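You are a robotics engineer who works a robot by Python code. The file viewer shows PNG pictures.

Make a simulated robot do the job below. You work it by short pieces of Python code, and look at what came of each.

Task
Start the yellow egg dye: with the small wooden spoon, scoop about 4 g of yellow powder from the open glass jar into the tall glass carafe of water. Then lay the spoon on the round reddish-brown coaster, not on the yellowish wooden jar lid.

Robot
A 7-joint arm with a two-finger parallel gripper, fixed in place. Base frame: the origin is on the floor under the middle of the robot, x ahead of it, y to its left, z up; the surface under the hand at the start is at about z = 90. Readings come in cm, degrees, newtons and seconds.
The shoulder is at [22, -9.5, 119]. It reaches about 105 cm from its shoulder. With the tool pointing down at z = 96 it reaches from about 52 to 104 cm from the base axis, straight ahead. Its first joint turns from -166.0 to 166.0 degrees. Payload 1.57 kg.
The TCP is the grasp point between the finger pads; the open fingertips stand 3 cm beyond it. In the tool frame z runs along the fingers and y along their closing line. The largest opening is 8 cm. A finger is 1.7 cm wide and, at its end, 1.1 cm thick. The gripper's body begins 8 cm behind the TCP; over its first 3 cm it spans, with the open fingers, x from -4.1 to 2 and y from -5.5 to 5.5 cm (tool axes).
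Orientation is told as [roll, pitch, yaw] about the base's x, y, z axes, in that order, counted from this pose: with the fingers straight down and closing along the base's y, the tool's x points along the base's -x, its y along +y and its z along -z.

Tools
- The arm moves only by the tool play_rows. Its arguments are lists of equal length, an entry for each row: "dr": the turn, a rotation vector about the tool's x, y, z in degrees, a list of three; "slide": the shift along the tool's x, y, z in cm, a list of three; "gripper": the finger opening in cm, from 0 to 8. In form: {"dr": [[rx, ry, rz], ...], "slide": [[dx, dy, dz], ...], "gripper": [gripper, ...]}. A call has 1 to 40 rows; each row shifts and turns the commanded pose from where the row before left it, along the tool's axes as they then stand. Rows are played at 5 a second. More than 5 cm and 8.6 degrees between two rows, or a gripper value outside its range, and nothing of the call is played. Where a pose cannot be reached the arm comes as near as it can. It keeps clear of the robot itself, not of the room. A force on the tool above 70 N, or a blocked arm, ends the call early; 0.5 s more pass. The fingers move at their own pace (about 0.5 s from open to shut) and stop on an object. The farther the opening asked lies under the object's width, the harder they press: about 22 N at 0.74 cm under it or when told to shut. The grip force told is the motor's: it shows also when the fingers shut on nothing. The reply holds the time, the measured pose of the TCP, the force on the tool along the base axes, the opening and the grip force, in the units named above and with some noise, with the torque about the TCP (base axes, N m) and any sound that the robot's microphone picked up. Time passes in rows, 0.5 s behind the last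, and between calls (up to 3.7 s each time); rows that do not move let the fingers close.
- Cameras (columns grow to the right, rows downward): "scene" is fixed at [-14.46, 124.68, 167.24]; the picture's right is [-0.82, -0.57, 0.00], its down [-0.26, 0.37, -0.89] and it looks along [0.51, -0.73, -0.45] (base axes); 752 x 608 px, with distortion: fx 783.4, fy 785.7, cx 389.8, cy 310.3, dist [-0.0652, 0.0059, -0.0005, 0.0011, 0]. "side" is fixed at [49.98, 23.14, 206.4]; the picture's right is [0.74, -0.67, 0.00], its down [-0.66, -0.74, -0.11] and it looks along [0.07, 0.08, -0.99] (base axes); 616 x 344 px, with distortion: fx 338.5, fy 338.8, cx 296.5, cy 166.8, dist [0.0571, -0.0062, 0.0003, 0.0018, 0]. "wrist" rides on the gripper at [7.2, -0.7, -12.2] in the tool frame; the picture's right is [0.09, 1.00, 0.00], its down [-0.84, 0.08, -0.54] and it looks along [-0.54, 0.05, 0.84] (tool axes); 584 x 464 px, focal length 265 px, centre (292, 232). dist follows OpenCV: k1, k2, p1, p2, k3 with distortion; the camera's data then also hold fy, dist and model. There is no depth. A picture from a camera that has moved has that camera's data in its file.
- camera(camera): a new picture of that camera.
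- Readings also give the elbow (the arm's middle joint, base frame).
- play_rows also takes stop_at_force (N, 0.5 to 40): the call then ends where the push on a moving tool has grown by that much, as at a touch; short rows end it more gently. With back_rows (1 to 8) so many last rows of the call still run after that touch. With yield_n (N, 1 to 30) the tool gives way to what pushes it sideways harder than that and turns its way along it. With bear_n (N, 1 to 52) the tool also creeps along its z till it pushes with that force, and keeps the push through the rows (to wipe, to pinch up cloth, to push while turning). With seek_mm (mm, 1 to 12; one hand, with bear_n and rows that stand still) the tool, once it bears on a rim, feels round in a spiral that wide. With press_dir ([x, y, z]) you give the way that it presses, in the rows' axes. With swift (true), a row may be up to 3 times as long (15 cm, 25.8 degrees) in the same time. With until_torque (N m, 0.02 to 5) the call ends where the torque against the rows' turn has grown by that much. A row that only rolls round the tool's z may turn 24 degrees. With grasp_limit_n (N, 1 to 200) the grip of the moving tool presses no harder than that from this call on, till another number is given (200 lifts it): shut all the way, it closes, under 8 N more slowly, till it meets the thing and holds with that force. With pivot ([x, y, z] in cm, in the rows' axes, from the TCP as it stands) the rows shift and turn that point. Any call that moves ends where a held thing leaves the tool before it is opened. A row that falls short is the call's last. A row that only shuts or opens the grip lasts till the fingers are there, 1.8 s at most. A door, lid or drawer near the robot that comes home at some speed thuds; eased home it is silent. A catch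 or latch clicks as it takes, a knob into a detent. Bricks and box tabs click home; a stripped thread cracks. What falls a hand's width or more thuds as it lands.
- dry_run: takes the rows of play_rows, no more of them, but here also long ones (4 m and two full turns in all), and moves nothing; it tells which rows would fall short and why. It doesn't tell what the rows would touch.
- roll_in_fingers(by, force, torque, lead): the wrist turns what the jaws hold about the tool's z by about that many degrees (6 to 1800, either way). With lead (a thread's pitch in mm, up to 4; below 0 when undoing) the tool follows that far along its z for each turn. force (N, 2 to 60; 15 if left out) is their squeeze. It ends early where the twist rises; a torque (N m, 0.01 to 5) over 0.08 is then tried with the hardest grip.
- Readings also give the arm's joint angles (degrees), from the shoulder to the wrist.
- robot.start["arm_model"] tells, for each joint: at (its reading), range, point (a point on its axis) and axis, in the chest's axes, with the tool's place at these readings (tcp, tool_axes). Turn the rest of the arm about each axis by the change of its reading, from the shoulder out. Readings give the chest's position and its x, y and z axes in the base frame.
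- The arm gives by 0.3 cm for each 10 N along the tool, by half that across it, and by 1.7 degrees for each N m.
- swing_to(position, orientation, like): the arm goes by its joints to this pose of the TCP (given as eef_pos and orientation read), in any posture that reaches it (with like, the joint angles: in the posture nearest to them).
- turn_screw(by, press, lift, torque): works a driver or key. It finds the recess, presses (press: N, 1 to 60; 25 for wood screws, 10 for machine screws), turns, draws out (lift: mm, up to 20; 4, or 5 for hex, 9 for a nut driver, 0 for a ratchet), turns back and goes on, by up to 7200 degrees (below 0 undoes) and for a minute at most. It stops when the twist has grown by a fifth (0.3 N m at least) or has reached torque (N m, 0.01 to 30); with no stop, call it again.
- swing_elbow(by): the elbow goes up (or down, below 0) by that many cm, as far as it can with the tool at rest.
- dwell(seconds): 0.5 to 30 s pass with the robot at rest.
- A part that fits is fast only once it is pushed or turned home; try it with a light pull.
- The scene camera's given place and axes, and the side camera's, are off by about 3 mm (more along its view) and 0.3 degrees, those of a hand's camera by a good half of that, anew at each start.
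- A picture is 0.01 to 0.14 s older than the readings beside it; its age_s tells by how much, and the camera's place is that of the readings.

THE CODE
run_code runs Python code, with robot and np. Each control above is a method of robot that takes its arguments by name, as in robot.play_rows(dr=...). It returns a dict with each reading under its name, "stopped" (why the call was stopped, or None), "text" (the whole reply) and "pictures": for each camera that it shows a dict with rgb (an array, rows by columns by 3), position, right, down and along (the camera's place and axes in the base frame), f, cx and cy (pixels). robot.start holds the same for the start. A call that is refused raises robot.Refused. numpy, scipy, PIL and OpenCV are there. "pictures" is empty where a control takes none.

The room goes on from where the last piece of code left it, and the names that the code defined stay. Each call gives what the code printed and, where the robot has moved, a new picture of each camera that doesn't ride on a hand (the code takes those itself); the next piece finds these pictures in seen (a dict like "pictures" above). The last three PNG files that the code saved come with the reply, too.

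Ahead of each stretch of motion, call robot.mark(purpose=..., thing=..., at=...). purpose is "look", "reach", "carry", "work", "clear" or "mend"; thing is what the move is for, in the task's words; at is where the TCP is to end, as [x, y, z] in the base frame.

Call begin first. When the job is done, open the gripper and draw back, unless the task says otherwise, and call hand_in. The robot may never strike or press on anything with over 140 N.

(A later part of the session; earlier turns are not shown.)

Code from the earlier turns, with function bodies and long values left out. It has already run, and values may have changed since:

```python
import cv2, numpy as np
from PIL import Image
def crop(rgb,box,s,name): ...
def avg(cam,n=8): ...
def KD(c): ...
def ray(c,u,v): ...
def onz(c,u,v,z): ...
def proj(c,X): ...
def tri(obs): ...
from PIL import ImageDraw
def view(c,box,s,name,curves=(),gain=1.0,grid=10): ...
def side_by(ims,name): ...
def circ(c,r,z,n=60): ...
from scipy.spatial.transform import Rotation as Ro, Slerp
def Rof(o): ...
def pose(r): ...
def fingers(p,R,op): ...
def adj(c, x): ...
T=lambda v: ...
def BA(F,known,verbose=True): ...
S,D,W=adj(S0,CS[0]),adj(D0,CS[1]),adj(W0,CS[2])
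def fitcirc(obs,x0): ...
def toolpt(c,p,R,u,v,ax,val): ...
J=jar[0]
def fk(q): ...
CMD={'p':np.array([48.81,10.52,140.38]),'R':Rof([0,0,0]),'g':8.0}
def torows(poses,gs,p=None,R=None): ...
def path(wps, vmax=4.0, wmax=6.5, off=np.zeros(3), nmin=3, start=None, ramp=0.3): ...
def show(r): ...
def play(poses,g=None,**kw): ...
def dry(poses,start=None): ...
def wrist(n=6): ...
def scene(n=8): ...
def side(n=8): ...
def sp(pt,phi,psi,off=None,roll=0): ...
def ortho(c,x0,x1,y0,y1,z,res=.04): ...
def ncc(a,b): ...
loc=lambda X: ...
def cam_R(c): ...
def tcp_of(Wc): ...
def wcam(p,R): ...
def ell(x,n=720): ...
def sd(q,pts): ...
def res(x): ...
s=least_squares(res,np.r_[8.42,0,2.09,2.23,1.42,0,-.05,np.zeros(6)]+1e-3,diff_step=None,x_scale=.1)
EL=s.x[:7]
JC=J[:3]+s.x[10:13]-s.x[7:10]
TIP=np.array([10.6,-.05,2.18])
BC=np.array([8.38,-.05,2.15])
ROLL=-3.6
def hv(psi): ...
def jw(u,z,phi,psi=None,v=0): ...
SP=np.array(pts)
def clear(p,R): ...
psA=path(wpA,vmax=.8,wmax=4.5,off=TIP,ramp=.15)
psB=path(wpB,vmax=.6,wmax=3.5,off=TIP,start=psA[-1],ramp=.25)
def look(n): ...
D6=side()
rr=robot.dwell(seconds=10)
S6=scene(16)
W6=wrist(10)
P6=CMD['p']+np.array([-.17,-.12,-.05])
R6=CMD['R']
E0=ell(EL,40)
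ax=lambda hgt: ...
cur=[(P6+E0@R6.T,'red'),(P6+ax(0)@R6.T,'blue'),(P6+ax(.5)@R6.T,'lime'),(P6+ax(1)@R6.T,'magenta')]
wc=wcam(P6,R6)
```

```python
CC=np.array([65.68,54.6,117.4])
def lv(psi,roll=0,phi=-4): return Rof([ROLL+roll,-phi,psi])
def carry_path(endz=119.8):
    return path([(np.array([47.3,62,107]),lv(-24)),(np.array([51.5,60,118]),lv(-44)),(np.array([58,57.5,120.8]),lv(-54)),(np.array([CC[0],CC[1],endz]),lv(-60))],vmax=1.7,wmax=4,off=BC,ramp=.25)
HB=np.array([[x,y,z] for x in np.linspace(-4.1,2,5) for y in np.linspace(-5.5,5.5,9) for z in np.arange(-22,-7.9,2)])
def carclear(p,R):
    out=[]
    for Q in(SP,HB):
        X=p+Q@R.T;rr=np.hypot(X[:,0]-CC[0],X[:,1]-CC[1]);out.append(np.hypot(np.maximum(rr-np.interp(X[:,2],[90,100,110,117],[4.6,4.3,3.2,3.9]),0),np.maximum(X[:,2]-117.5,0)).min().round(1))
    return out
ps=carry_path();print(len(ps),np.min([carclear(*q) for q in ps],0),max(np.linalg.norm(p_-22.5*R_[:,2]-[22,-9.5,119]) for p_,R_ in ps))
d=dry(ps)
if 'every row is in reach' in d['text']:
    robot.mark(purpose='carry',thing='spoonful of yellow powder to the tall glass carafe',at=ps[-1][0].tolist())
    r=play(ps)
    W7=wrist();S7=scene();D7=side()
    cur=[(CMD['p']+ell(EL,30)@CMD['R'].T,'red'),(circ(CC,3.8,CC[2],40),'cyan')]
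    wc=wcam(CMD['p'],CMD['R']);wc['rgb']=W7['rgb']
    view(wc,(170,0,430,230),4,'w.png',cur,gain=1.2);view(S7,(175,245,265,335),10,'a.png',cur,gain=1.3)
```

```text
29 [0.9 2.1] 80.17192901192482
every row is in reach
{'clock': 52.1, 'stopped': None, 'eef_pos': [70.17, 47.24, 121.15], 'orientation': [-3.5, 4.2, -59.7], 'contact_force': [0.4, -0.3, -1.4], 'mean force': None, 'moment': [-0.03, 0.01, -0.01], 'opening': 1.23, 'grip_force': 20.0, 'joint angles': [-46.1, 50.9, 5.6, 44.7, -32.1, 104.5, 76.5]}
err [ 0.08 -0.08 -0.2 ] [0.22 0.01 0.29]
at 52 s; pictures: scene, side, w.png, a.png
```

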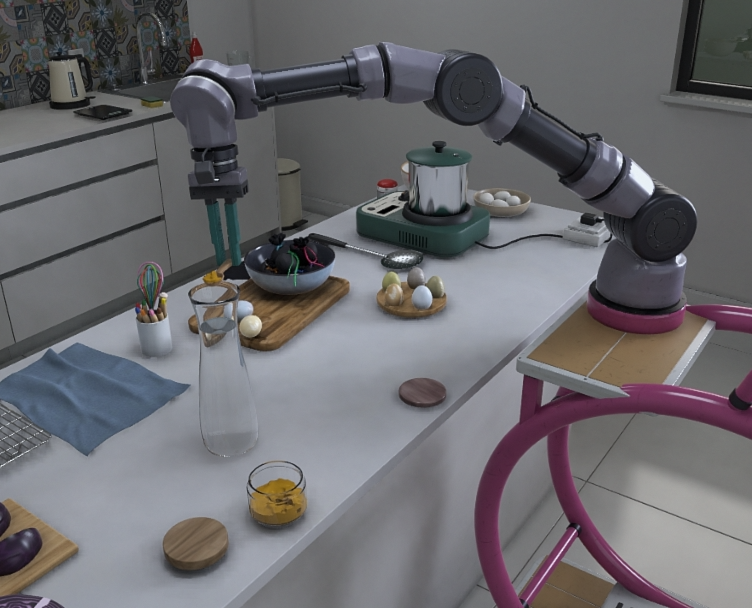

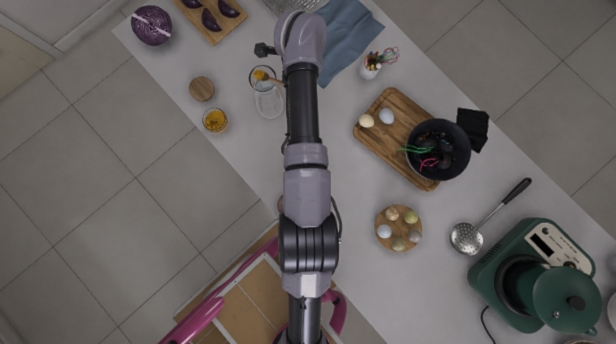

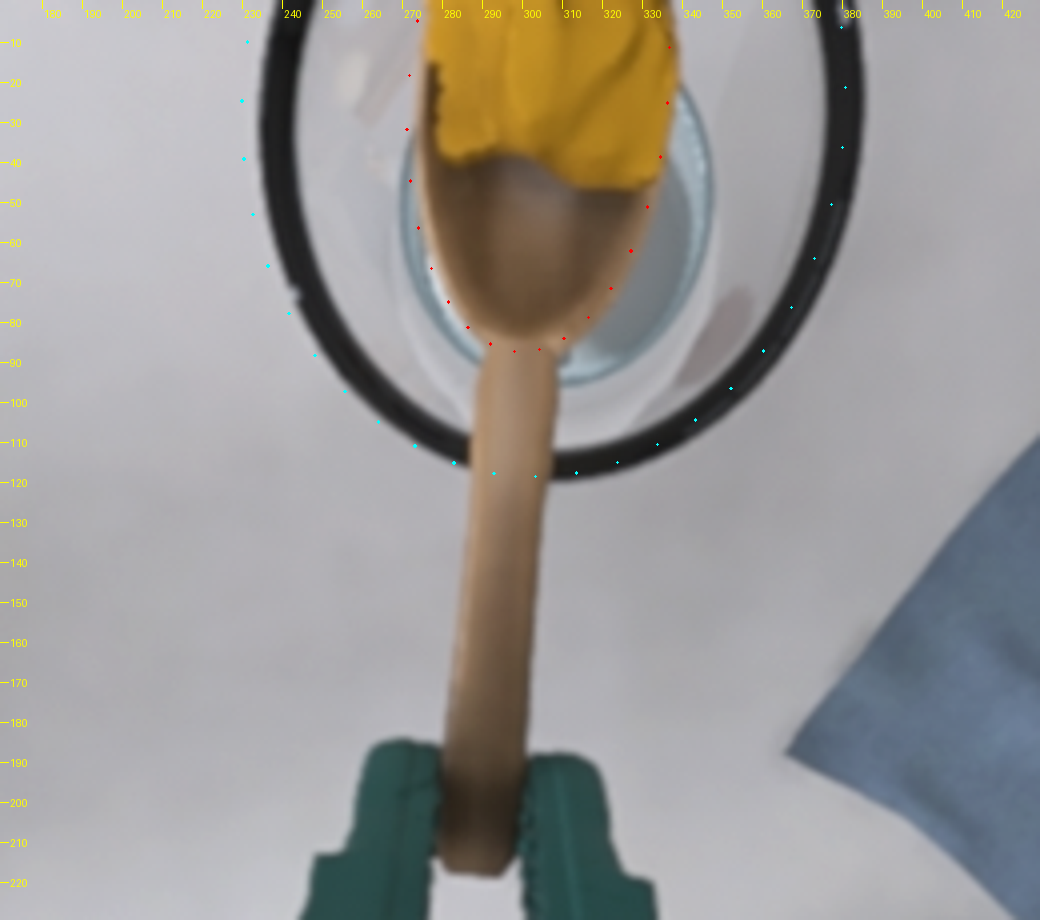

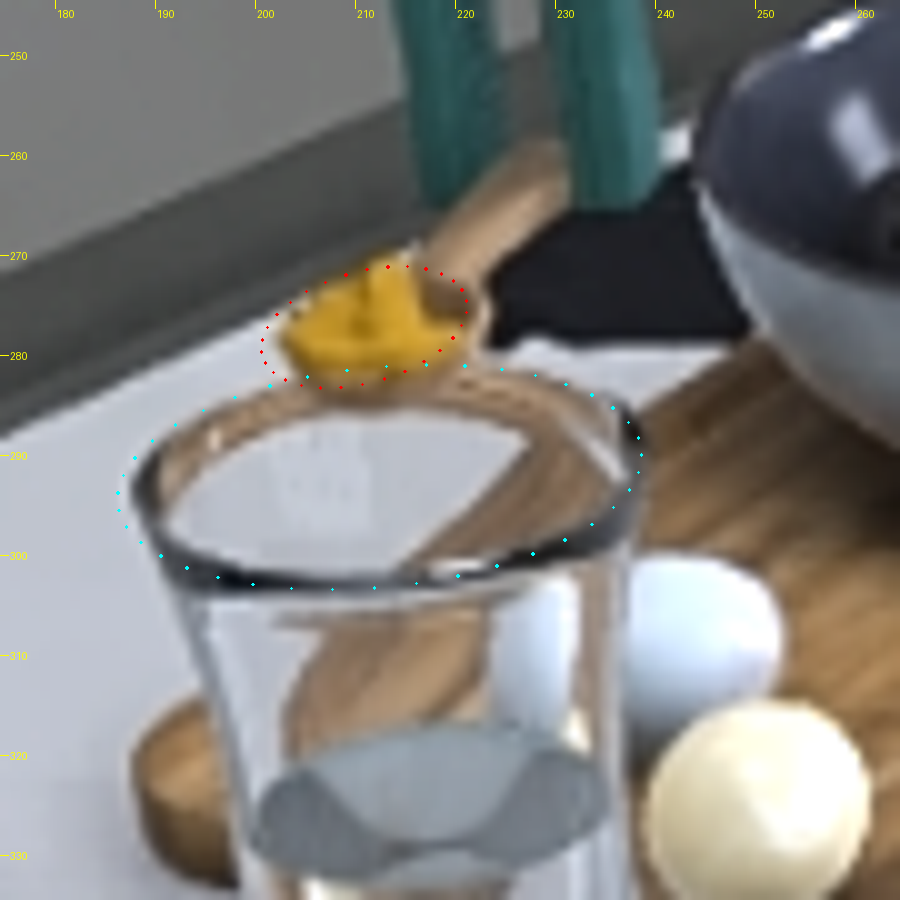

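```python
CC=np.array([65.8,54.7,117.4])
PC=np.array([9.0,-.05,2.15]);away=np.array([.866,.5,0])
def pour_path(start=None):
    return path([(np.r_[CC[:2],118.7]+.6*away,lv(-60,40,4)),(np.r_[CC[:2],118.3]+.6*away,lv(-60,75,8)),(np.r_[CC[:2],118.3]+.2*away,lv(-60,112,8))],vmax=3,wmax=6,off=PC,ramp=.2,start=start)
ps=pour_path();print(len(ps),np.min([carclear(*q) for q in ps],0))
d=dry(ps)
if 'every row is in reach' in d['text']:
    robot.mark(purpose='work',thing='tip the yellow powder into the tall glass carafe',at=ps[-1][0].tolist())
    r=play(ps)
    W8=wrist();S8=scene();D8=side()
    view(W8,(130,0,470,260),3,'w.png',gain=1.2);view(S8,(165,250,325,540),4,'a.png',gain=1.3);view(D8,(180,55,300,145),9,'b.png',gain=1.3)
```

```text
24 [0.  7.9]
every row is in reach
{'clock': 57.1, 'stopped': None, 'eef_pos': [68.74, 46.01, 118.92], 'orientation': [108.5, -7.9, -60.0], 'contact_force': [0.5, 0.4, 0.5], 'mean force': None, 'moment': [-0.03, 0.03, 0.0], 'opening': 1.23, 'grip_force': 20.0, 'joint angles': [-108.3, 92.0, -81.7, 111.7, 54.0, -51.1, 153.4]}
err [ 0.05  0.03 -0.01] [ 0.14 -0.04  0.01]
at 58 s; pictures: scene, side, w.png, a.png, b.png
```

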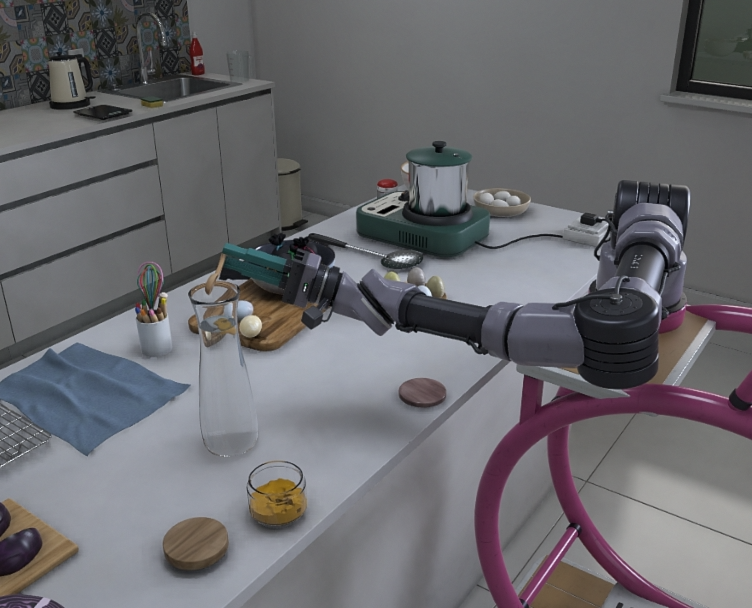

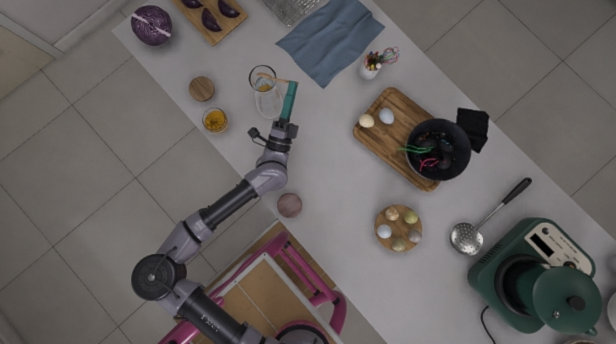

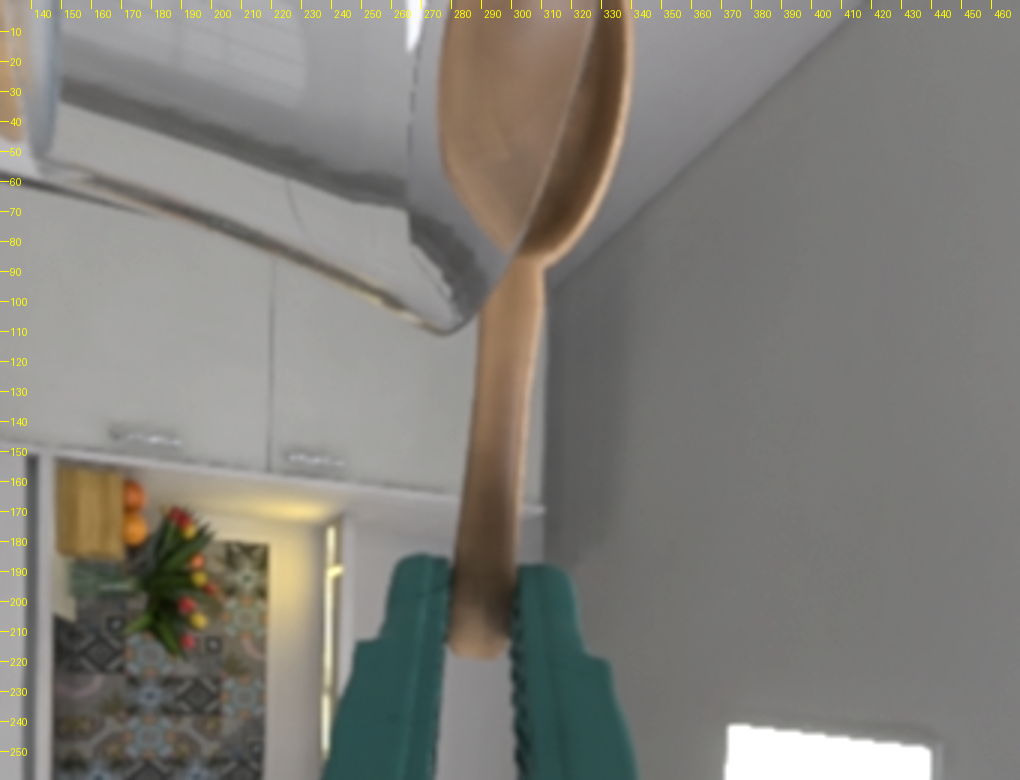

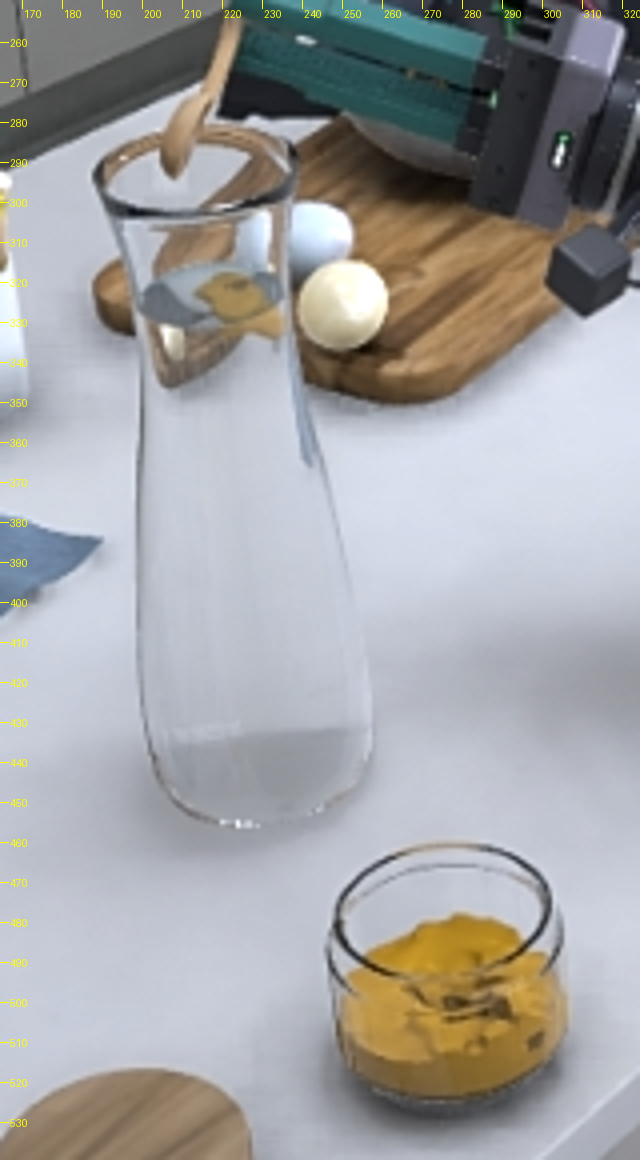

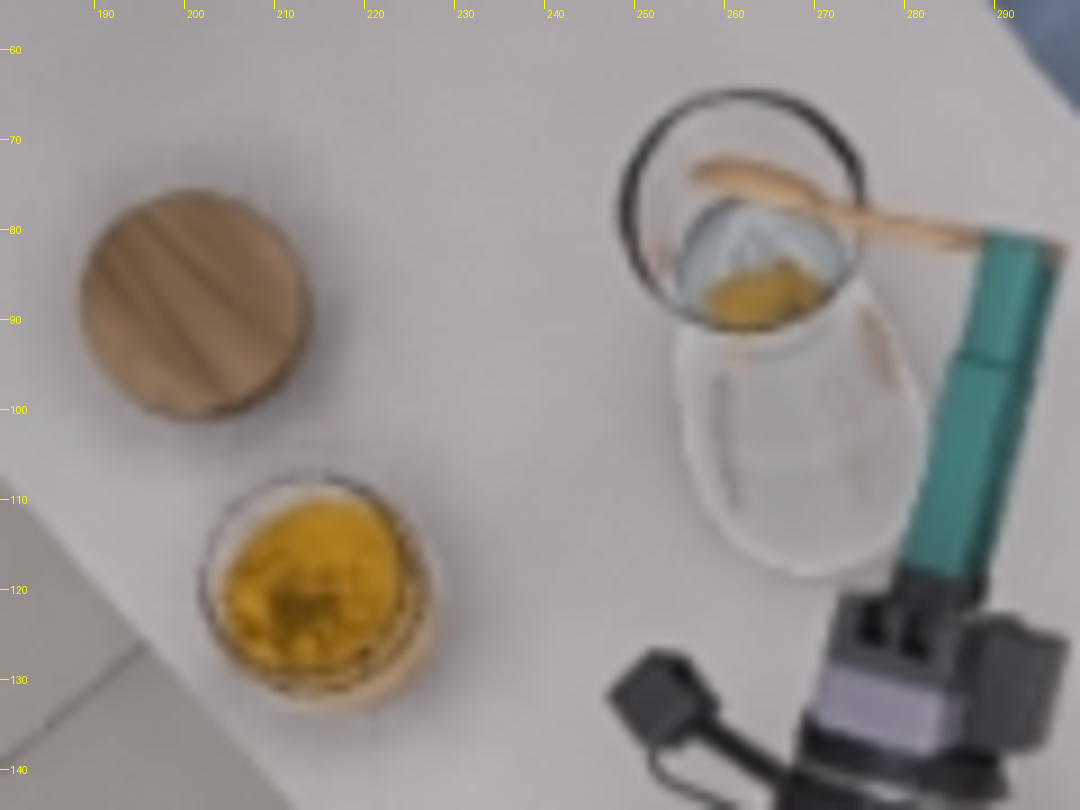

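```python
print(r['elbow'])
D8=side(20);S8=scene(16)
def top(c,z):
    o=ortho(c,J[0]-5,J[0]+5,J[1]-5,J[1]+5,z,.02)  # rows x, cols y
    im=Image.fromarray(np.clip(o*1.5,0,255).astype(np.uint8));d=ImageDraw.Draw(im)
    d.ellipse([250-188,250-188,250+188,250+188],outline='cyan');d.line([245,250,255,250],fill='red');d.line([250,245,250,255],fill='red');d.text((5,5),'down=+x right=+y',fill='red');return im
side_by([top(D,92.9),top(D8,92.7),top(S8,92.9)],'b.png')
side_by([view(S,(240,455,315,535),9,'a.png',gain=1.4),view(S8,(240,455,315,535),9,'a.png',gain=1.4)],'a.png')
view(S8,(190,305,245,345),18,'w.png',gain=1.3)
```

```text
[12.14, 32.73, 116.72]
at 58 s; pictures: b.png, a.png, w.png
```

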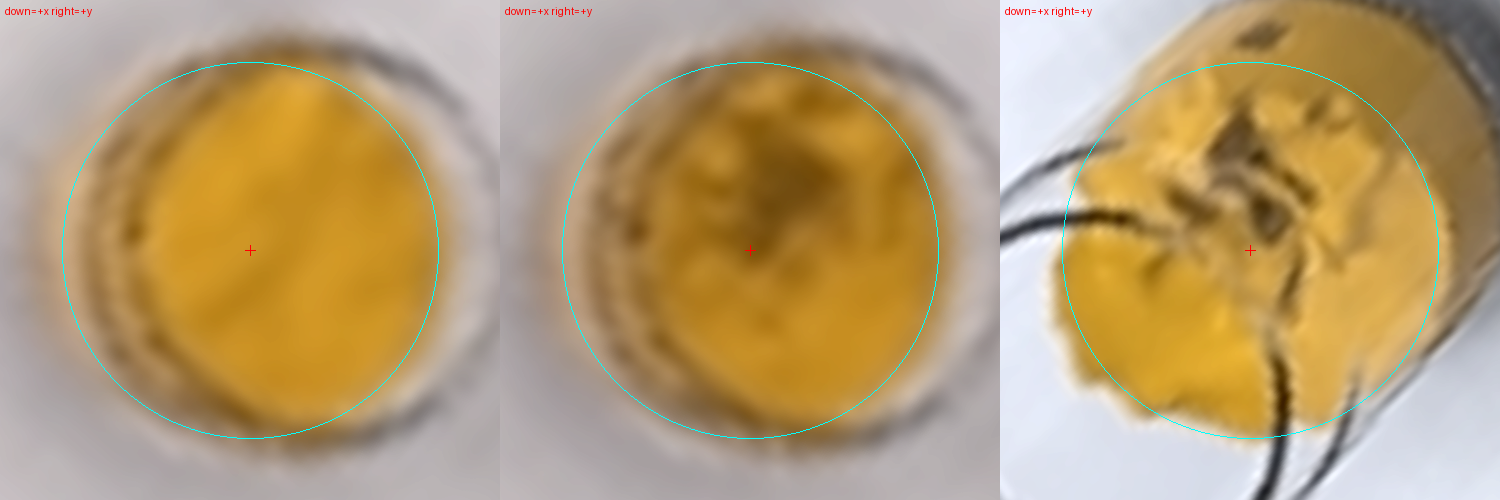

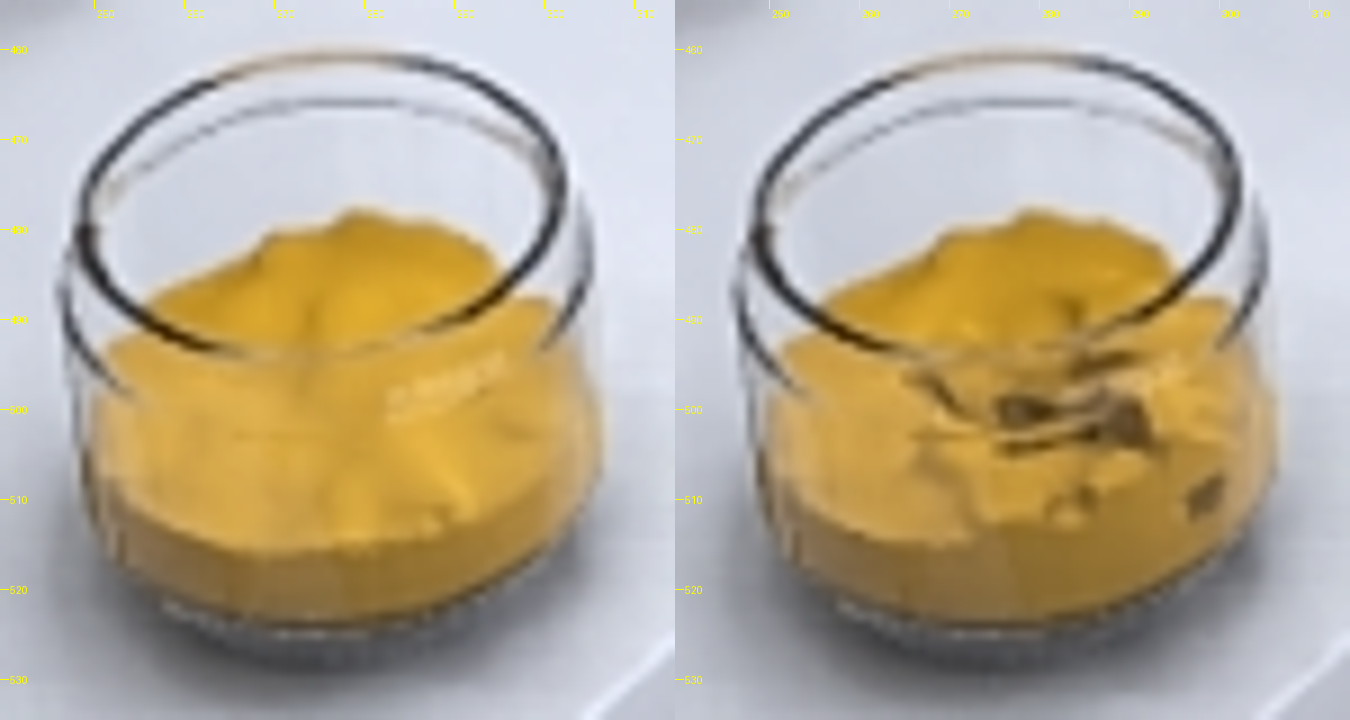

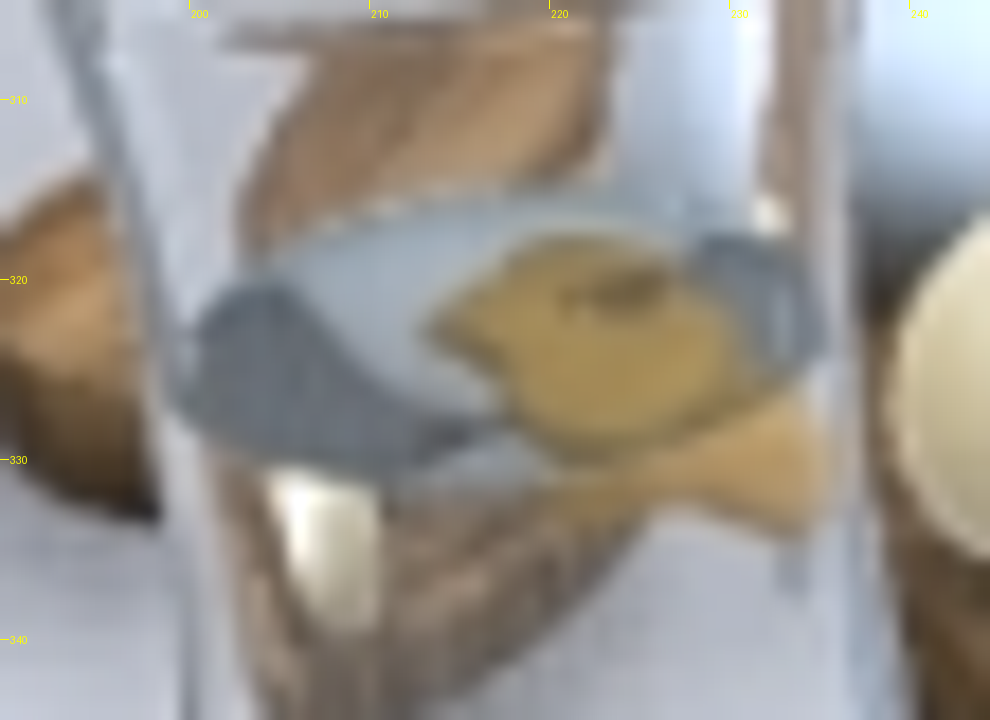

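```python
def jac(q):
    p,R,_=fk(q);Jm=np.zeros((6,7))
    for i in range(7):
        q2=np.array(q,float);q2[i]+=.01;p2,R2,_=fk(q2)
        Jm[:3,i]=(p2-p)/100/np.radians(.01);Jm[3:,i]=Ro.from_matrix(R2@np.linalg.inv(R)).as_rotvec()/np.radians(.01)
    return p,R,Jm
def sim(q,poses,k=0,q0=None,w=np.ones(7)):
    q=np.array(q,float);out=[]
    for p_,R_ in poses:
        for it in range(3):
            p,R,Jm=jac(q);e=np.r_[(p_-p)/100,Ro.from_matrix(R_@R.T).as_rotvec()]
            Jw=Jm*w;Ji=w[:,None]*(Jw.T@np.linalg.inv(Jw@Jw.T+1e-5*np.eye(6)));dq=Ji@e
            if k and it==0: dq+=(np.eye(7)-Ji@Jm)@(k*np.radians(q0-q))
            q=q+np.degrees(dq)
        out.append(q.copy())
    return np.array(out)
q4=[-74.1,59.0,-1.3,51.3,-49.9,84.9,68.0];q5=[-83.3,67.1,-9.0,53.0,-62.6,82.5,84.4];q6=[-60.4,69.0,12.6,38.9,-39.4,91.4,51.4];q7=[-46.1,50.9,5.6,44.7,-32.1,104.5,76.5];q8=r['joint angles']
psPour=ps;qh=np.array(robot.start['joint angles'])
for k in (0,.02,.1):
    print(k,sim(q4,psA,k,qh)[-1]-q5,sim(q5,psB,k,qh)[-1]-q6,sim(q7,psPour,k,qh)[-1]-q8,sep='\n')
```

```text
0
[-0.17  0.08 -0.73 -0.09  0.71 -0.36 -0.21]
[ 0.35  0.55  0.7  -0.93 -0.75  0.71 -0.38]
[  1.09  24.72 -20.46  -0.12 -21.98  17.94  34.97]
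0.02
[ 0.69 -0.04  1.35 -0.09 -1.51  0.37  0.27]
[-0.06  0.46 -0.64 -0.93  0.58  0.59 -0.77]
[-0.5   8.35 -6.7  -0.12 -5.2   6.78  9.19]
0.1
[ 2.18 -0.18  4.9  -0.09 -5.29  1.67  1.  ]
[-1.13  0.28 -4.19 -0.93  4.08  0.34 -1.83]
[ 19.65 -35.92  39.68  -0.12   7.21 -35.89 -29.33]
at 58 s; pictures: none, as the robot has not moved
```

```python
PSI=75
def plan2(start=None):
    entry=jw(.2,98.2,60)
    Rs=CMD['R'];sl=Slerp([0,1],Ro.from_matrix([Rs,entry[1]]))
    up=lambda f,a:(Ro.from_rotvec(np.array([-.8,.6,0])*a,degrees=True)*sl(f)).as_matrix()
    ret=path([(np.array([64.3,56.3,121.8]),up(.12,8)),(np.array([56.5,60,120]),up(.42,14)),(np.array([49.5,62.2,108]),up(.8,8)),entry],vmax=2.6,wmax=6.5,off=TIP,ramp=.2)
    return ret
def scoop2(start):
    A=path([jw(-.6,94.2,68),jw(-.4,92,68),jw(1.2,91.5,56),jw(2.95,91.65,44.5),jw(3.15,93.5,32.5),jw(3.1,95.2,21.5),jw(2.95,97.2,12),jw(2.8,98.8,10)],vmax=.65,wmax=4,off=TIP,ramp=.12,start=start)
    return A
def carry2(start):
    return path([(np.array([47.8,61.5,102]),lv(35,0,4)),(np.array([47.5,61,109]),lv(-10,0,-2)),(np.array([51.5,59.5,118]),lv(-42,0,-3)),(np.array([58,57.3,120.8]),lv(-54)),(np.array([CC[0],CC[1],119.8]),lv(-60))],vmax=1.7,wmax=5.5,off=BC,ramp=.2,start=start)
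ret=plan2();A2=scoop2(ret[-1]);C2=carry2(A2[-1]);P2=pour_path(C2[-1])
allp=ret+A2+C2+P2;print(len(ret),len(A2),len(C2),len(P2))
for k in(.01,.03):
    Q=sim(q8,allp,k,qh);print('k',k,'max step',np.abs(np.diff(Q,axis=0)).max(0))
    for i in range(0,len(Q),5): print(i,Q[i].round(0),fk(Q[i])[2][3].round(0),fk(Q[i])[2][5].round(0),*carclear(*allp[i]),*clear(*allp[i]))
print('reach',max(np.linalg.norm(p_-22.5*R_[:,2]-[22,-9.5,119]) for p_,R_ in allp))
print([tuple(map(float,carclear(*q))) for q in ret]);print(np.min([clear(*q) for q in A2+C2],0),np.min([carclear(*q) for q in A2+C2],0))
_=dry(ret);_=dry(ret+A2);_=dry(allp)
```

```text
23 31 39 24
k 0.01 max step [10.91  6.68 18.86  6.85 17.77 19.95 15.33]
0 [-108.   91.  -81.  112.   53.  -52.  153.] [ 12.  33. 118.] [ 51.  34. 112.] 0.0 7.9 25.5 28.28 117.2
5 [-107.   73.  -84.  114.   19.  -60.  149.] [ 14.  32. 131.] [ 52.  32. 124.] 3.6 9.0 27.72 31.21 121.14
10 [-110.   63.  -84.  106.  -12.  -59.  139.] [ 13.  29. 138.] [ 50.  37. 132.] 5.8 9.1 22.98 26.72 119.21
15 [-111.   66.  -79.  100.  -25.  -60.  124.] [ 11.  29. 136.] [ 46.  44. 128.] 9.4 7.2 12.56 16.14 109.05
20 [-113.   73.  -74.   98.  -26.  -56.  107.] [  9.  31. 131.] [ 43.  47. 120.] 13.7 9.9 3.85 6.23 98.98
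25 [-112.   71.  -69.   99.  -20.  -53.   97.] [ 10.  30. 132.] [ 42.  47. 118.] 13.7 10.4 2.71 4.75 97.42
30 [-111.   72.  -63.  101.   -5.  -56.   84.] [ 11.  31. 131.] [ 42.  45. 113.] 13.7 10.8 1.1 1.97 94.32
35 [-108.   69.  -57.  100.   -8.  -52.   79.] [ 13.  31. 132.] [ 42.  46. 112.] 13.5 10.6 1.49 0.71 91.67
40 [-97.  59. -42.  89. -65. -29. 101.] [ 20.  29. 139.] [ 44.  51. 117.] 13.1 10.5 0.56 0.24 91.61
45 [ -93.   65.  -46.   66. -110.  -52.  160.] [ 23.  31. 135.] [ 46.  60. 122.] 13.2 10.9 0.45 0.53 94.57
50 [ -85.   72.  -44.   41. -115.  -79.  184.] [ 29.  32. 130.] [ 47.  66. 124.] 13.4 11.7 1.5 2.12 97.48
55 [ -84.   72.  -44.   38. -115.  -81.  187.] [ 29.  32. 129.] [ 48.  66. 125.] 13.4 11.7 2.18 2.83 98.26
60 [ -79.   76.  -44.   28. -114.  -92.  212.] [ 33.  32. 127.] [ 49.  67. 126.] 13.2 10.5 2.96 3.49 99.13
65 [ -73.   78.  -41.   17. -111. -107.  245.] [ 37.  31. 125.] [ 53.  66. 128.] 9.6 6.6 5.19 5.55 101.52
70 [ -75.   70.  -41.   31. -109. -107.  265.] [ 36.  30. 131.] [ 56.  63. 131.] 6.7 2.0 9.1 9.14 105.37
75 [ -77.   60.  -43.   46. -108. -107.  285.] [ 33.  28. 138.] [ 58.  58. 137.] 5.5 4.8 15.06 15.21 111.17
80 [ -76.   54.  -45.   51. -107. -109.  303.] [ 34.  25. 142.] [ 61.  53. 143.] 1.6 10.5 21.5 22.25 117.49
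85 [ -68.   54.  -43.   47. -106. -112.  311.] [ 38.  24. 142.] [ 67.  49. 145.] 1.7 12.5 24.98 26.35 119.16
90 [ -62.   56.  -42.   43. -105. -113.  313.] [ 42.  23. 141.] [ 72.  47. 144.] 1.5 12.4 26.41 28.16 118.29
95 [ -67.   54.  -46.   50. -110. -103.  305.] [ 39.  23. 142.] [ 70.  46. 144.] 1.2 12.3 26.37 28.23 118.29
100 [ -89.   48.  -64.   81. -121.  -56.  278.] [ 26.  24. 147.] [ 60.  42. 141.] 0.3 10.7 25.85 28.16 117.71
105 [ -96.   41.  -55.  102. -117.   -0.  238.] [ 22.  21. 150.] [ 52.  38. 133.] 0.0 9.0 25.4 28.03 117.14
110 [ -78.   38.  -25.  113. -162.   61.  241.] [ 30.  19. 151.] [ 49.  35. 121.] 0.0 8.2 25.36 28.14 116.98
115 [ -78.   50.  -27.  112. -177.   95.  240.] [ 31.  25. 144.] [ 51.  34. 112.] 0.0 7.9 25.39 28.16 117.06
k 0.03 max step [10.08  8.16 14.45  6.85 11.22 10.99 11.6 ]
0 [-108.   90.  -81.  112.   54.  -53.  152.] [ 12.  33. 118.] [ 51.  34. 112.] 0.0 7.9 25.5 28.28 117.2
5 [-105.   66.  -79.  114.   21.  -61.  140.] [ 15.  30. 136.] [ 52.  32. 124.] 3.6 9.0 27.72 31.21 121.14
10 [-105.   48.  -69.  106.  -11.  -50.  115.] [ 17.  24. 147.] [ 50.  37. 132.] 5.8 9.1 22.98 26.72 119.21
15 [-100.   46.  -52.  100.  -29.  -41.   91.] [ 19.  24. 147.] [ 46.  44. 128.] 9.4 7.2 12.56 16.14 109.05
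20 [-98.  51. -41.  98. -25. -35.  65.] [ 20.  26. 144.] [ 43.  47. 120.] 13.7 9.9 3.85 6.23 98.98
25 [-93.  50. -33.  99. -14. -36.  49.] [ 22.  26. 144.] [ 42.  47. 118.] 13.7 10.4 2.71 4.75 97.42
30 [-88.  52. -26. 101.   2. -46.  37.] [ 25.  27. 143.] [ 42.  45. 113.] 13.7 10.8 1.1 1.97 94.32
35 [-83.  52. -18. 100.   2. -42.  29.] [ 28.  27. 143.] [ 42.  46. 112.] 13.5 10.6 1.49 0.71 91.67
40 [-72.  51.  -3.  89. -22.  -3.  21.] [ 33.  25. 143.] [ 44.  51. 117.] 13.1 10.5 0.56 0.24 91.61
45 [-64.  58.  13.  66. -32.  41.  -0.] [ 38.  26. 139.] [ 46.  60. 122.] 13.2 10.9 0.45 0.53 94.57
50 [-67.  67.  13.  41. -37.  73. -17.] [ 37.  29. 132.] [ 47.  66. 124.] 13.4 11.7 1.5 2.12 97.48
55 [-67.  68.  13.  38. -38.  76. -18.] [ 37.  29. 131.] [ 48.  66. 125.] 13.4 11.7 2.18 2.83 98.26
60 [-68.  73.   9.  28. -40.  89.  -9.] [ 37.  30. 128.] [ 49.  67. 126.] 13.2 10.5 2.96 3.49 99.13
65 [-67.  76.   4.  17. -42. 104.   5.] [ 38.  30. 125.] [ 53.  66. 128.] 9.6 6.6 5.19 5.55 101.52
70 [-64.  67.   4.  31. -37. 103.  31.] [ 40.  28. 132.] [ 56.  63. 131.] 6.7 2.0 9.1 9.14 105.37
75 [-61.  55.   2.  46. -30.  99.  56.] [ 40.  24. 140.] [ 58.  58. 137.] 5.5 4.8 15.06 15.21 111.17
80 [-59.  48.  -1.  51. -27. 101.  72.] [ 40.  20. 145.] [ 61.  53. 143.] 1.6 10.5 21.5 22.25 117.49
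85 [-53.  49.  -3.  47. -26. 104.  75.] [ 43.  19. 145.] [ 68.  49. 145.] 1.7 12.5 24.98 26.35 119.16
90 [-50.  52.  -3.  43. -26. 107.  73.] [ 46.  18. 143.] [ 72.  47. 144.] 1.5 12.4 26.41 28.16 118.29
95 [-50.  48.  -3.  50. -24.  96.  78.] [ 44.  17. 145.] [ 70.  46. 144.] 1.2 12.3 26.37 28.23 118.29
100 [-60.  34. -10.  81. -24.  47. 107.] [ 36.  14. 153.] [ 60.  42. 141.] 0.3 10.7 25.85 28.16 117.71
105 [-96.  41. -55. 102. -35.   0. 156.] [ 22.  21. 150.] [ 52.  38. 133.] 0.0 9.0 25.4 28.03 117.14
110 [-109.   73.  -79.  113.   18.  -37.  155.] [ 12.  31. 131.] [ 49.  35. 121.] 0.0 8.2 25.36 28.14 116.98
115 [-107.   86.  -77.  112.   56.  -56.  148.] [ 13.  33. 121.] [ 51.  34. 112.] 0.0 7.9 25.39 28.16 117.06
reach 82.34352244569214
[(0.0, 7.9), (0.3, 8.0), (1.4, 8.1), (2.9, 8.3), (3.6, 8.8), (3.6, 9.0), (3.5, 9.0), (3.5, 8.9), (4.1, 8.9), (5.0, 9.0), (5.8, 9.1), (6.7, 8.8), (7.3, 8.2), (7.6, 7.7), (8.4, 7.4), (9.4, 7.2), (10.5, 7.3), (11.9, 7.7), (13.3, 8.4), (13.7, 9.3), (13.7, 9.9), (13.7, 10.3), (13.7, 10.4)]
[ 0.4   0.17 91.45] [1.1 2. ]
every row is in reach
every row is in reach
every row is in reach
at 58 s; pictures: scene, side
```

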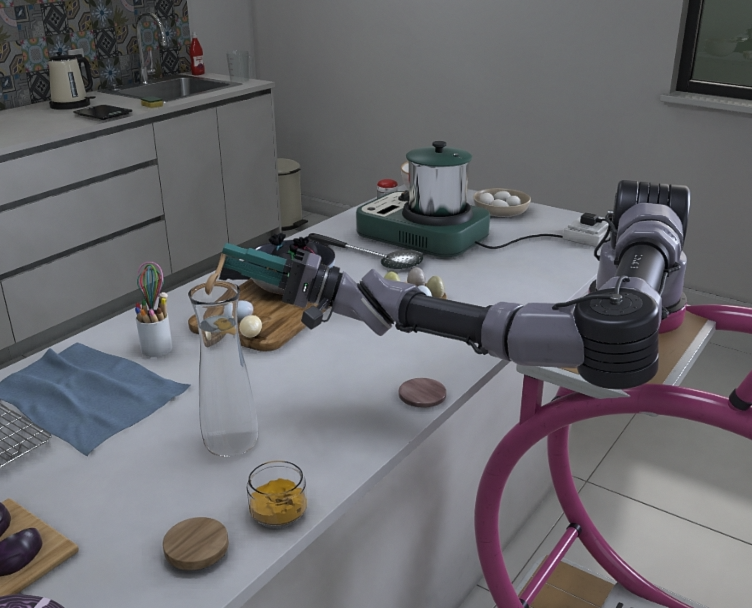

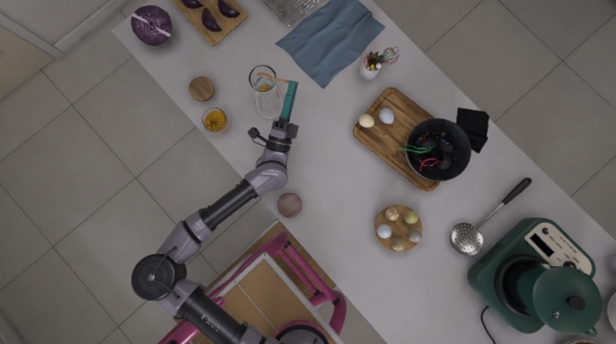

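```python
robot.mark(purpose='carry',thing='small wooden spoon back to the open glass jar',at=ret[-1][0].tolist())
r=play(ret);print(r['elbow'])
def look2():
    Wc=wrist();Sc=scene();p,R=CMD['p'],CMD['R']
    wc=wcam(p,R);wc['rgb']=Wc['rgb']
    view(wc,(170,0,430,230),4,'w.png',[(p+ell(EL,30)@R.T,'red'),(circ(JC,J[3],JC[2],40),'cyan')],gain=1.2)
    view(Sc,(215,400,345,540),7,'a.png',[(p-(JC-J[:3])+ell(EL,30)@R.T,'red'),(circ(J,J[3],J[2],30),'cyan')],gain=1.3)
    Dc=side();view(Dc,(185,90,245,145),14,'b.png',[(p-(JC-J[:3])+ell(EL,30)@R.T,'red'),(circ(J,J[3],J[2],30),'cyan')],gain=1.4)
    return wc,Sc,Dc
W9,S9,D9=look2()
for k in(0,.01,.03):
    print(k,sim(q8,ret,k,qh)[-1].round(0));Q=sim(r['joint angles'],A2,k,qh);print('   ->',Q[-1].round(0),np.abs(np.diff(Q,axis=0)).max(0))
```

```text
{'clock': 62.8, 'stopped': None, 'eef_pos': [48.73, 65.67, 108.47], 'orientation': [-3.5, -60.0, 74.9], 'contact_force': [0.4, 0.0, 0.3], 'mean force': None, 'moment': [0.0, 0.04, -0.01], 'opening': 1.23, 'grip_force': 20.1, 'joint angles': [-115.5, 86.6, -87.6, 97.7, -19.0, -66.9, 124.1]}
err [-0.17  0.04  0.  ] [ 0.01  0.05 -0.01]
[6.9, 31.5, 121.24]
0 [-115.   93.  -94.   97.  -16.  -72.  132.]
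   -> [-89.  82. -80.  39. -73. -95. 185.] [2.84 1.89 0.88 6.25 8.34 3.78 5.62]
0.01 [-113.   72.  -72.   97.  -26.  -54.  104.]
   -> [ -86.   75.  -54.   39. -104.  -84.  185.] [ 2.53  2.72  1.9   6.25 10.61  5.78  9.01]
0.03 [-95.  50. -37.  97. -23. -33.  59.]
   -> [-62.  70.  29.  39. -56.  79. -14.] [18.94  2.8  29.73  6.26 16.93 21.55 16.87]
at 63 s; pictures: scene, side, w.png, a.png, b.png
```

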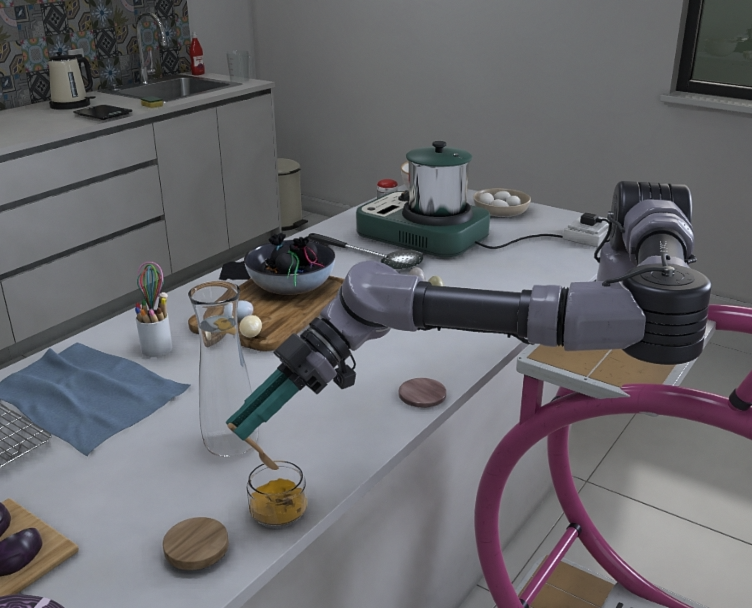

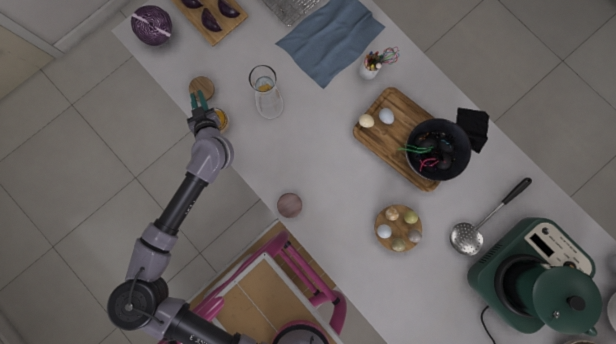

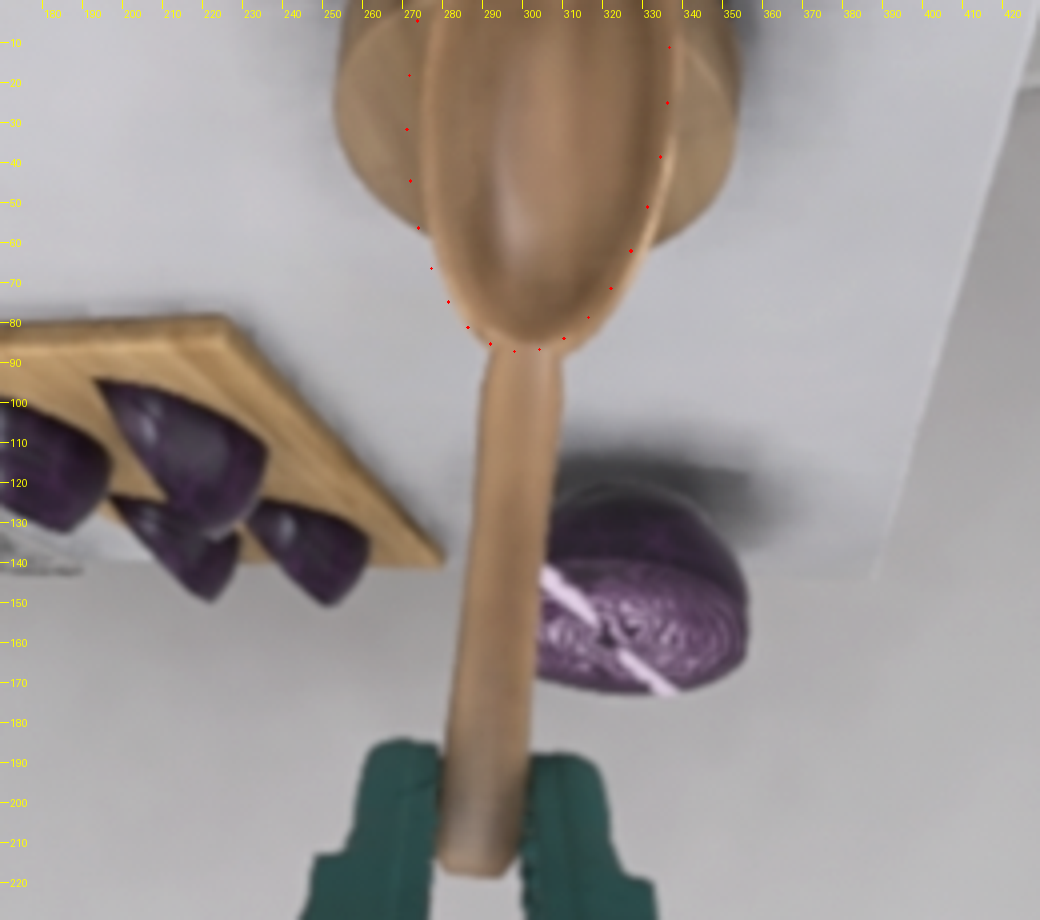

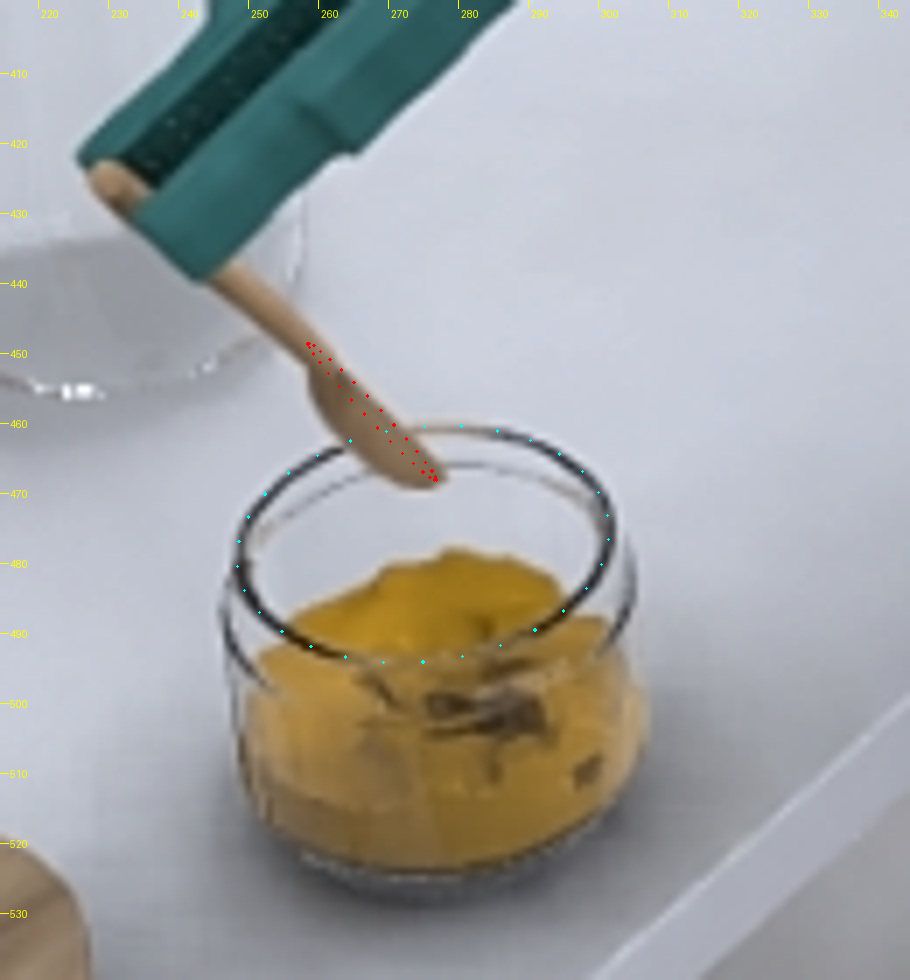

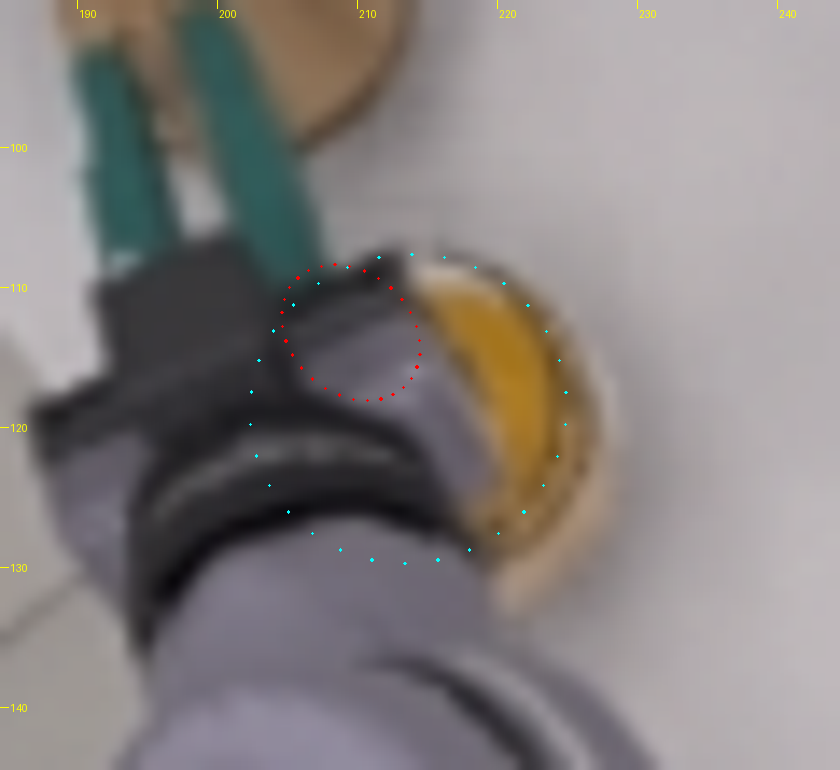

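```python
def scoop2(start):
    return path([jw(-.6,94.2,68),jw(-.4,92,68),jw(1.2,91.5,56),jw(2.6,91.55,47),jw(3.1,92.2,40.5),jw(3.15,93.5,32.5),jw(3.1,95.2,21.5),jw(3.0,97.2,12.5),jw(3.0,98.8,10)],vmax=.65,wmax=4,off=TIP,ramp=.12,start=start)
def carry2(start):
    return path([(np.array([47.3,60.3,102]),lv(40,0,5)),(np.array([46.8,60,109]),lv(-8,0,1)),(np.array([51.2,59.2,118]),lv(-42,0,-2)),(np.array([58,57.3,120.8]),lv(-54,0,-3)),(np.array([CC[0],CC[1],119.8]),lv(-60,0,-3))],vmax=1.8,wmax=5.5,off=BC,ramp=.2,start=start)
A2=scoop2(None);C2=carry2(A2[-1]);P2=pour_path(C2[-1]);print(len(A2),len(C2))
print('reach',max(np.linalg.norm(p_-22.5*R_[:,2]-[22,-9.5,119]) for p_,R_ in A2+C2),np.min([clear(*q) for q in A2+C2],0),np.min([carclear(*q) for q in A2+C2],0))
q=np.array(r['joint angles'],float);here=[(CMD['p'],CMD['R'])]
for i in range(110):
    _,_,Jm=jac(q);n=np.linalg.svd(Jm)[2][-1];n*=np.sign(n[2]);q=sim(q+2*n,here)[-1]
    if i>45 and i%8==0:
        Q=sim(q,A2+C2+P2,.003,qh);print(q.round(0),fk(q)[2][3].round(1),'->',Q[len(A2)-1].round(0),np.abs(np.diff(Q[:len(A2)],axis=0)).max().round(0),Q[len(A2+C2)-1].round(0))
```

```text
31 38
reach 80.8502108445961 [ 0.4   0.3  91.45] [1.4 2.8]
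[-96.  51. -39.  97. -23. -34.  60.] [ 20.5  26.4 143.9] -> [-61.  70.  34.  40. -60.  79. -13.] 28.0 [-43.  53.  16.  41. -43. 108.  79.]
[-91.  48. -30.  97. -19. -30.  49.] [ 23.4  25.3 145.3] -> [-62.  69.  28.  40. -54.  78. -14.] 15.0 [-45.  52.   9.  41. -37. 108.  77.]
[-86.  46. -22.  97. -14. -28.  38.] [ 26.1  24.3 146.3] -> [-65.  68.  21.  40. -46.  76. -16.] 10.0 [-49.  52.  -0.  41. -30. 108.  74.]
[-80.  45. -14.  97.  -8. -26.  27.] [ 28.7  23.4 146.9] -> [-67.  67.  13.  40. -37.  75. -19.] 9.0 [-52.  52.  -9.  41. -24. 108.  71.]
[-75.  44.  -7.  97.  -2. -25.  16.] [ 31.1  22.5 147.3] -> [-70.  67.   4.  40. -28.  74. -21.] 9.0 [-55.  53. -18.  41. -17. 109.  67.]
[-70.  44.   1.  97.   5. -25.   4.] [ 33.5  21.6 147.4] -> [-73.  67.  -4.  40. -20.  74. -24.] 9.0 [-58.  54. -27.  41. -11. 111.  64.]
[-64.  44.   8.  97.  12. -25.  -7.] [ 35.9  20.8 147.2] -> [-75.  67. -13.  40. -11.  74. -28.] 9.0 [-60.  55. -35.  41.  -5. 113.  61.]
[-59.  45.  16.  97.  20. -26. -17.] [ 38.3  19.9 146.8] -> [-78.  68. -21.  40.  -2.  75. -31.] 9.0 [-62.  57. -44.  41.   0. 115.  57.]
at 63 s; pictures: none, as the robot has not moved
```

```python
robot.mark(purpose='reach',thing='yellow powder in the open glass jar (elbow up for the scoop)',at=CMD['p'].tolist())
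r=robot.swing_elbow(by=25.6);show(r);print(r['elbow'],pose(r)[0]-CMD['p'])
Q=sim(r['joint angles'],A2+C2+P2,.003,qh);print(Q[len(A2)-1].round(0),np.abs(np.diff(Q[:len(A2)],axis=0)).max().round(0),Q[len(A2+C2)-1].round(0))
_=dry(A2)
W9,S9,D9=look2()
```

```text
{'clock': 65.1, 'stopped': None, 'eef_pos': [48.72, 65.65, 108.44], 'orientation': [-3.6, -60.1, 75.1], 'contact_force': [-0.4, -0.3, -0.3], 'mean force': None, 'moment': [-0.01, 0.02, 0.0], 'opening': 1.23, 'grip_force': 19.8, 'joint angles': [-86.8, 46.5, -23.7, 97.8, -14.7, -28.8, 39.8]}
[25.25, 24.16, 146.34] [-0.18  0.02 -0.03]
[-64.  68.  22.  40. -47.  76. -16.] 10.0 [-48.  52.   1.  41. -32. 108.  74.]
every row is in reach
at 65 s; pictures: scene, side, w.png, a.png, b.png
```

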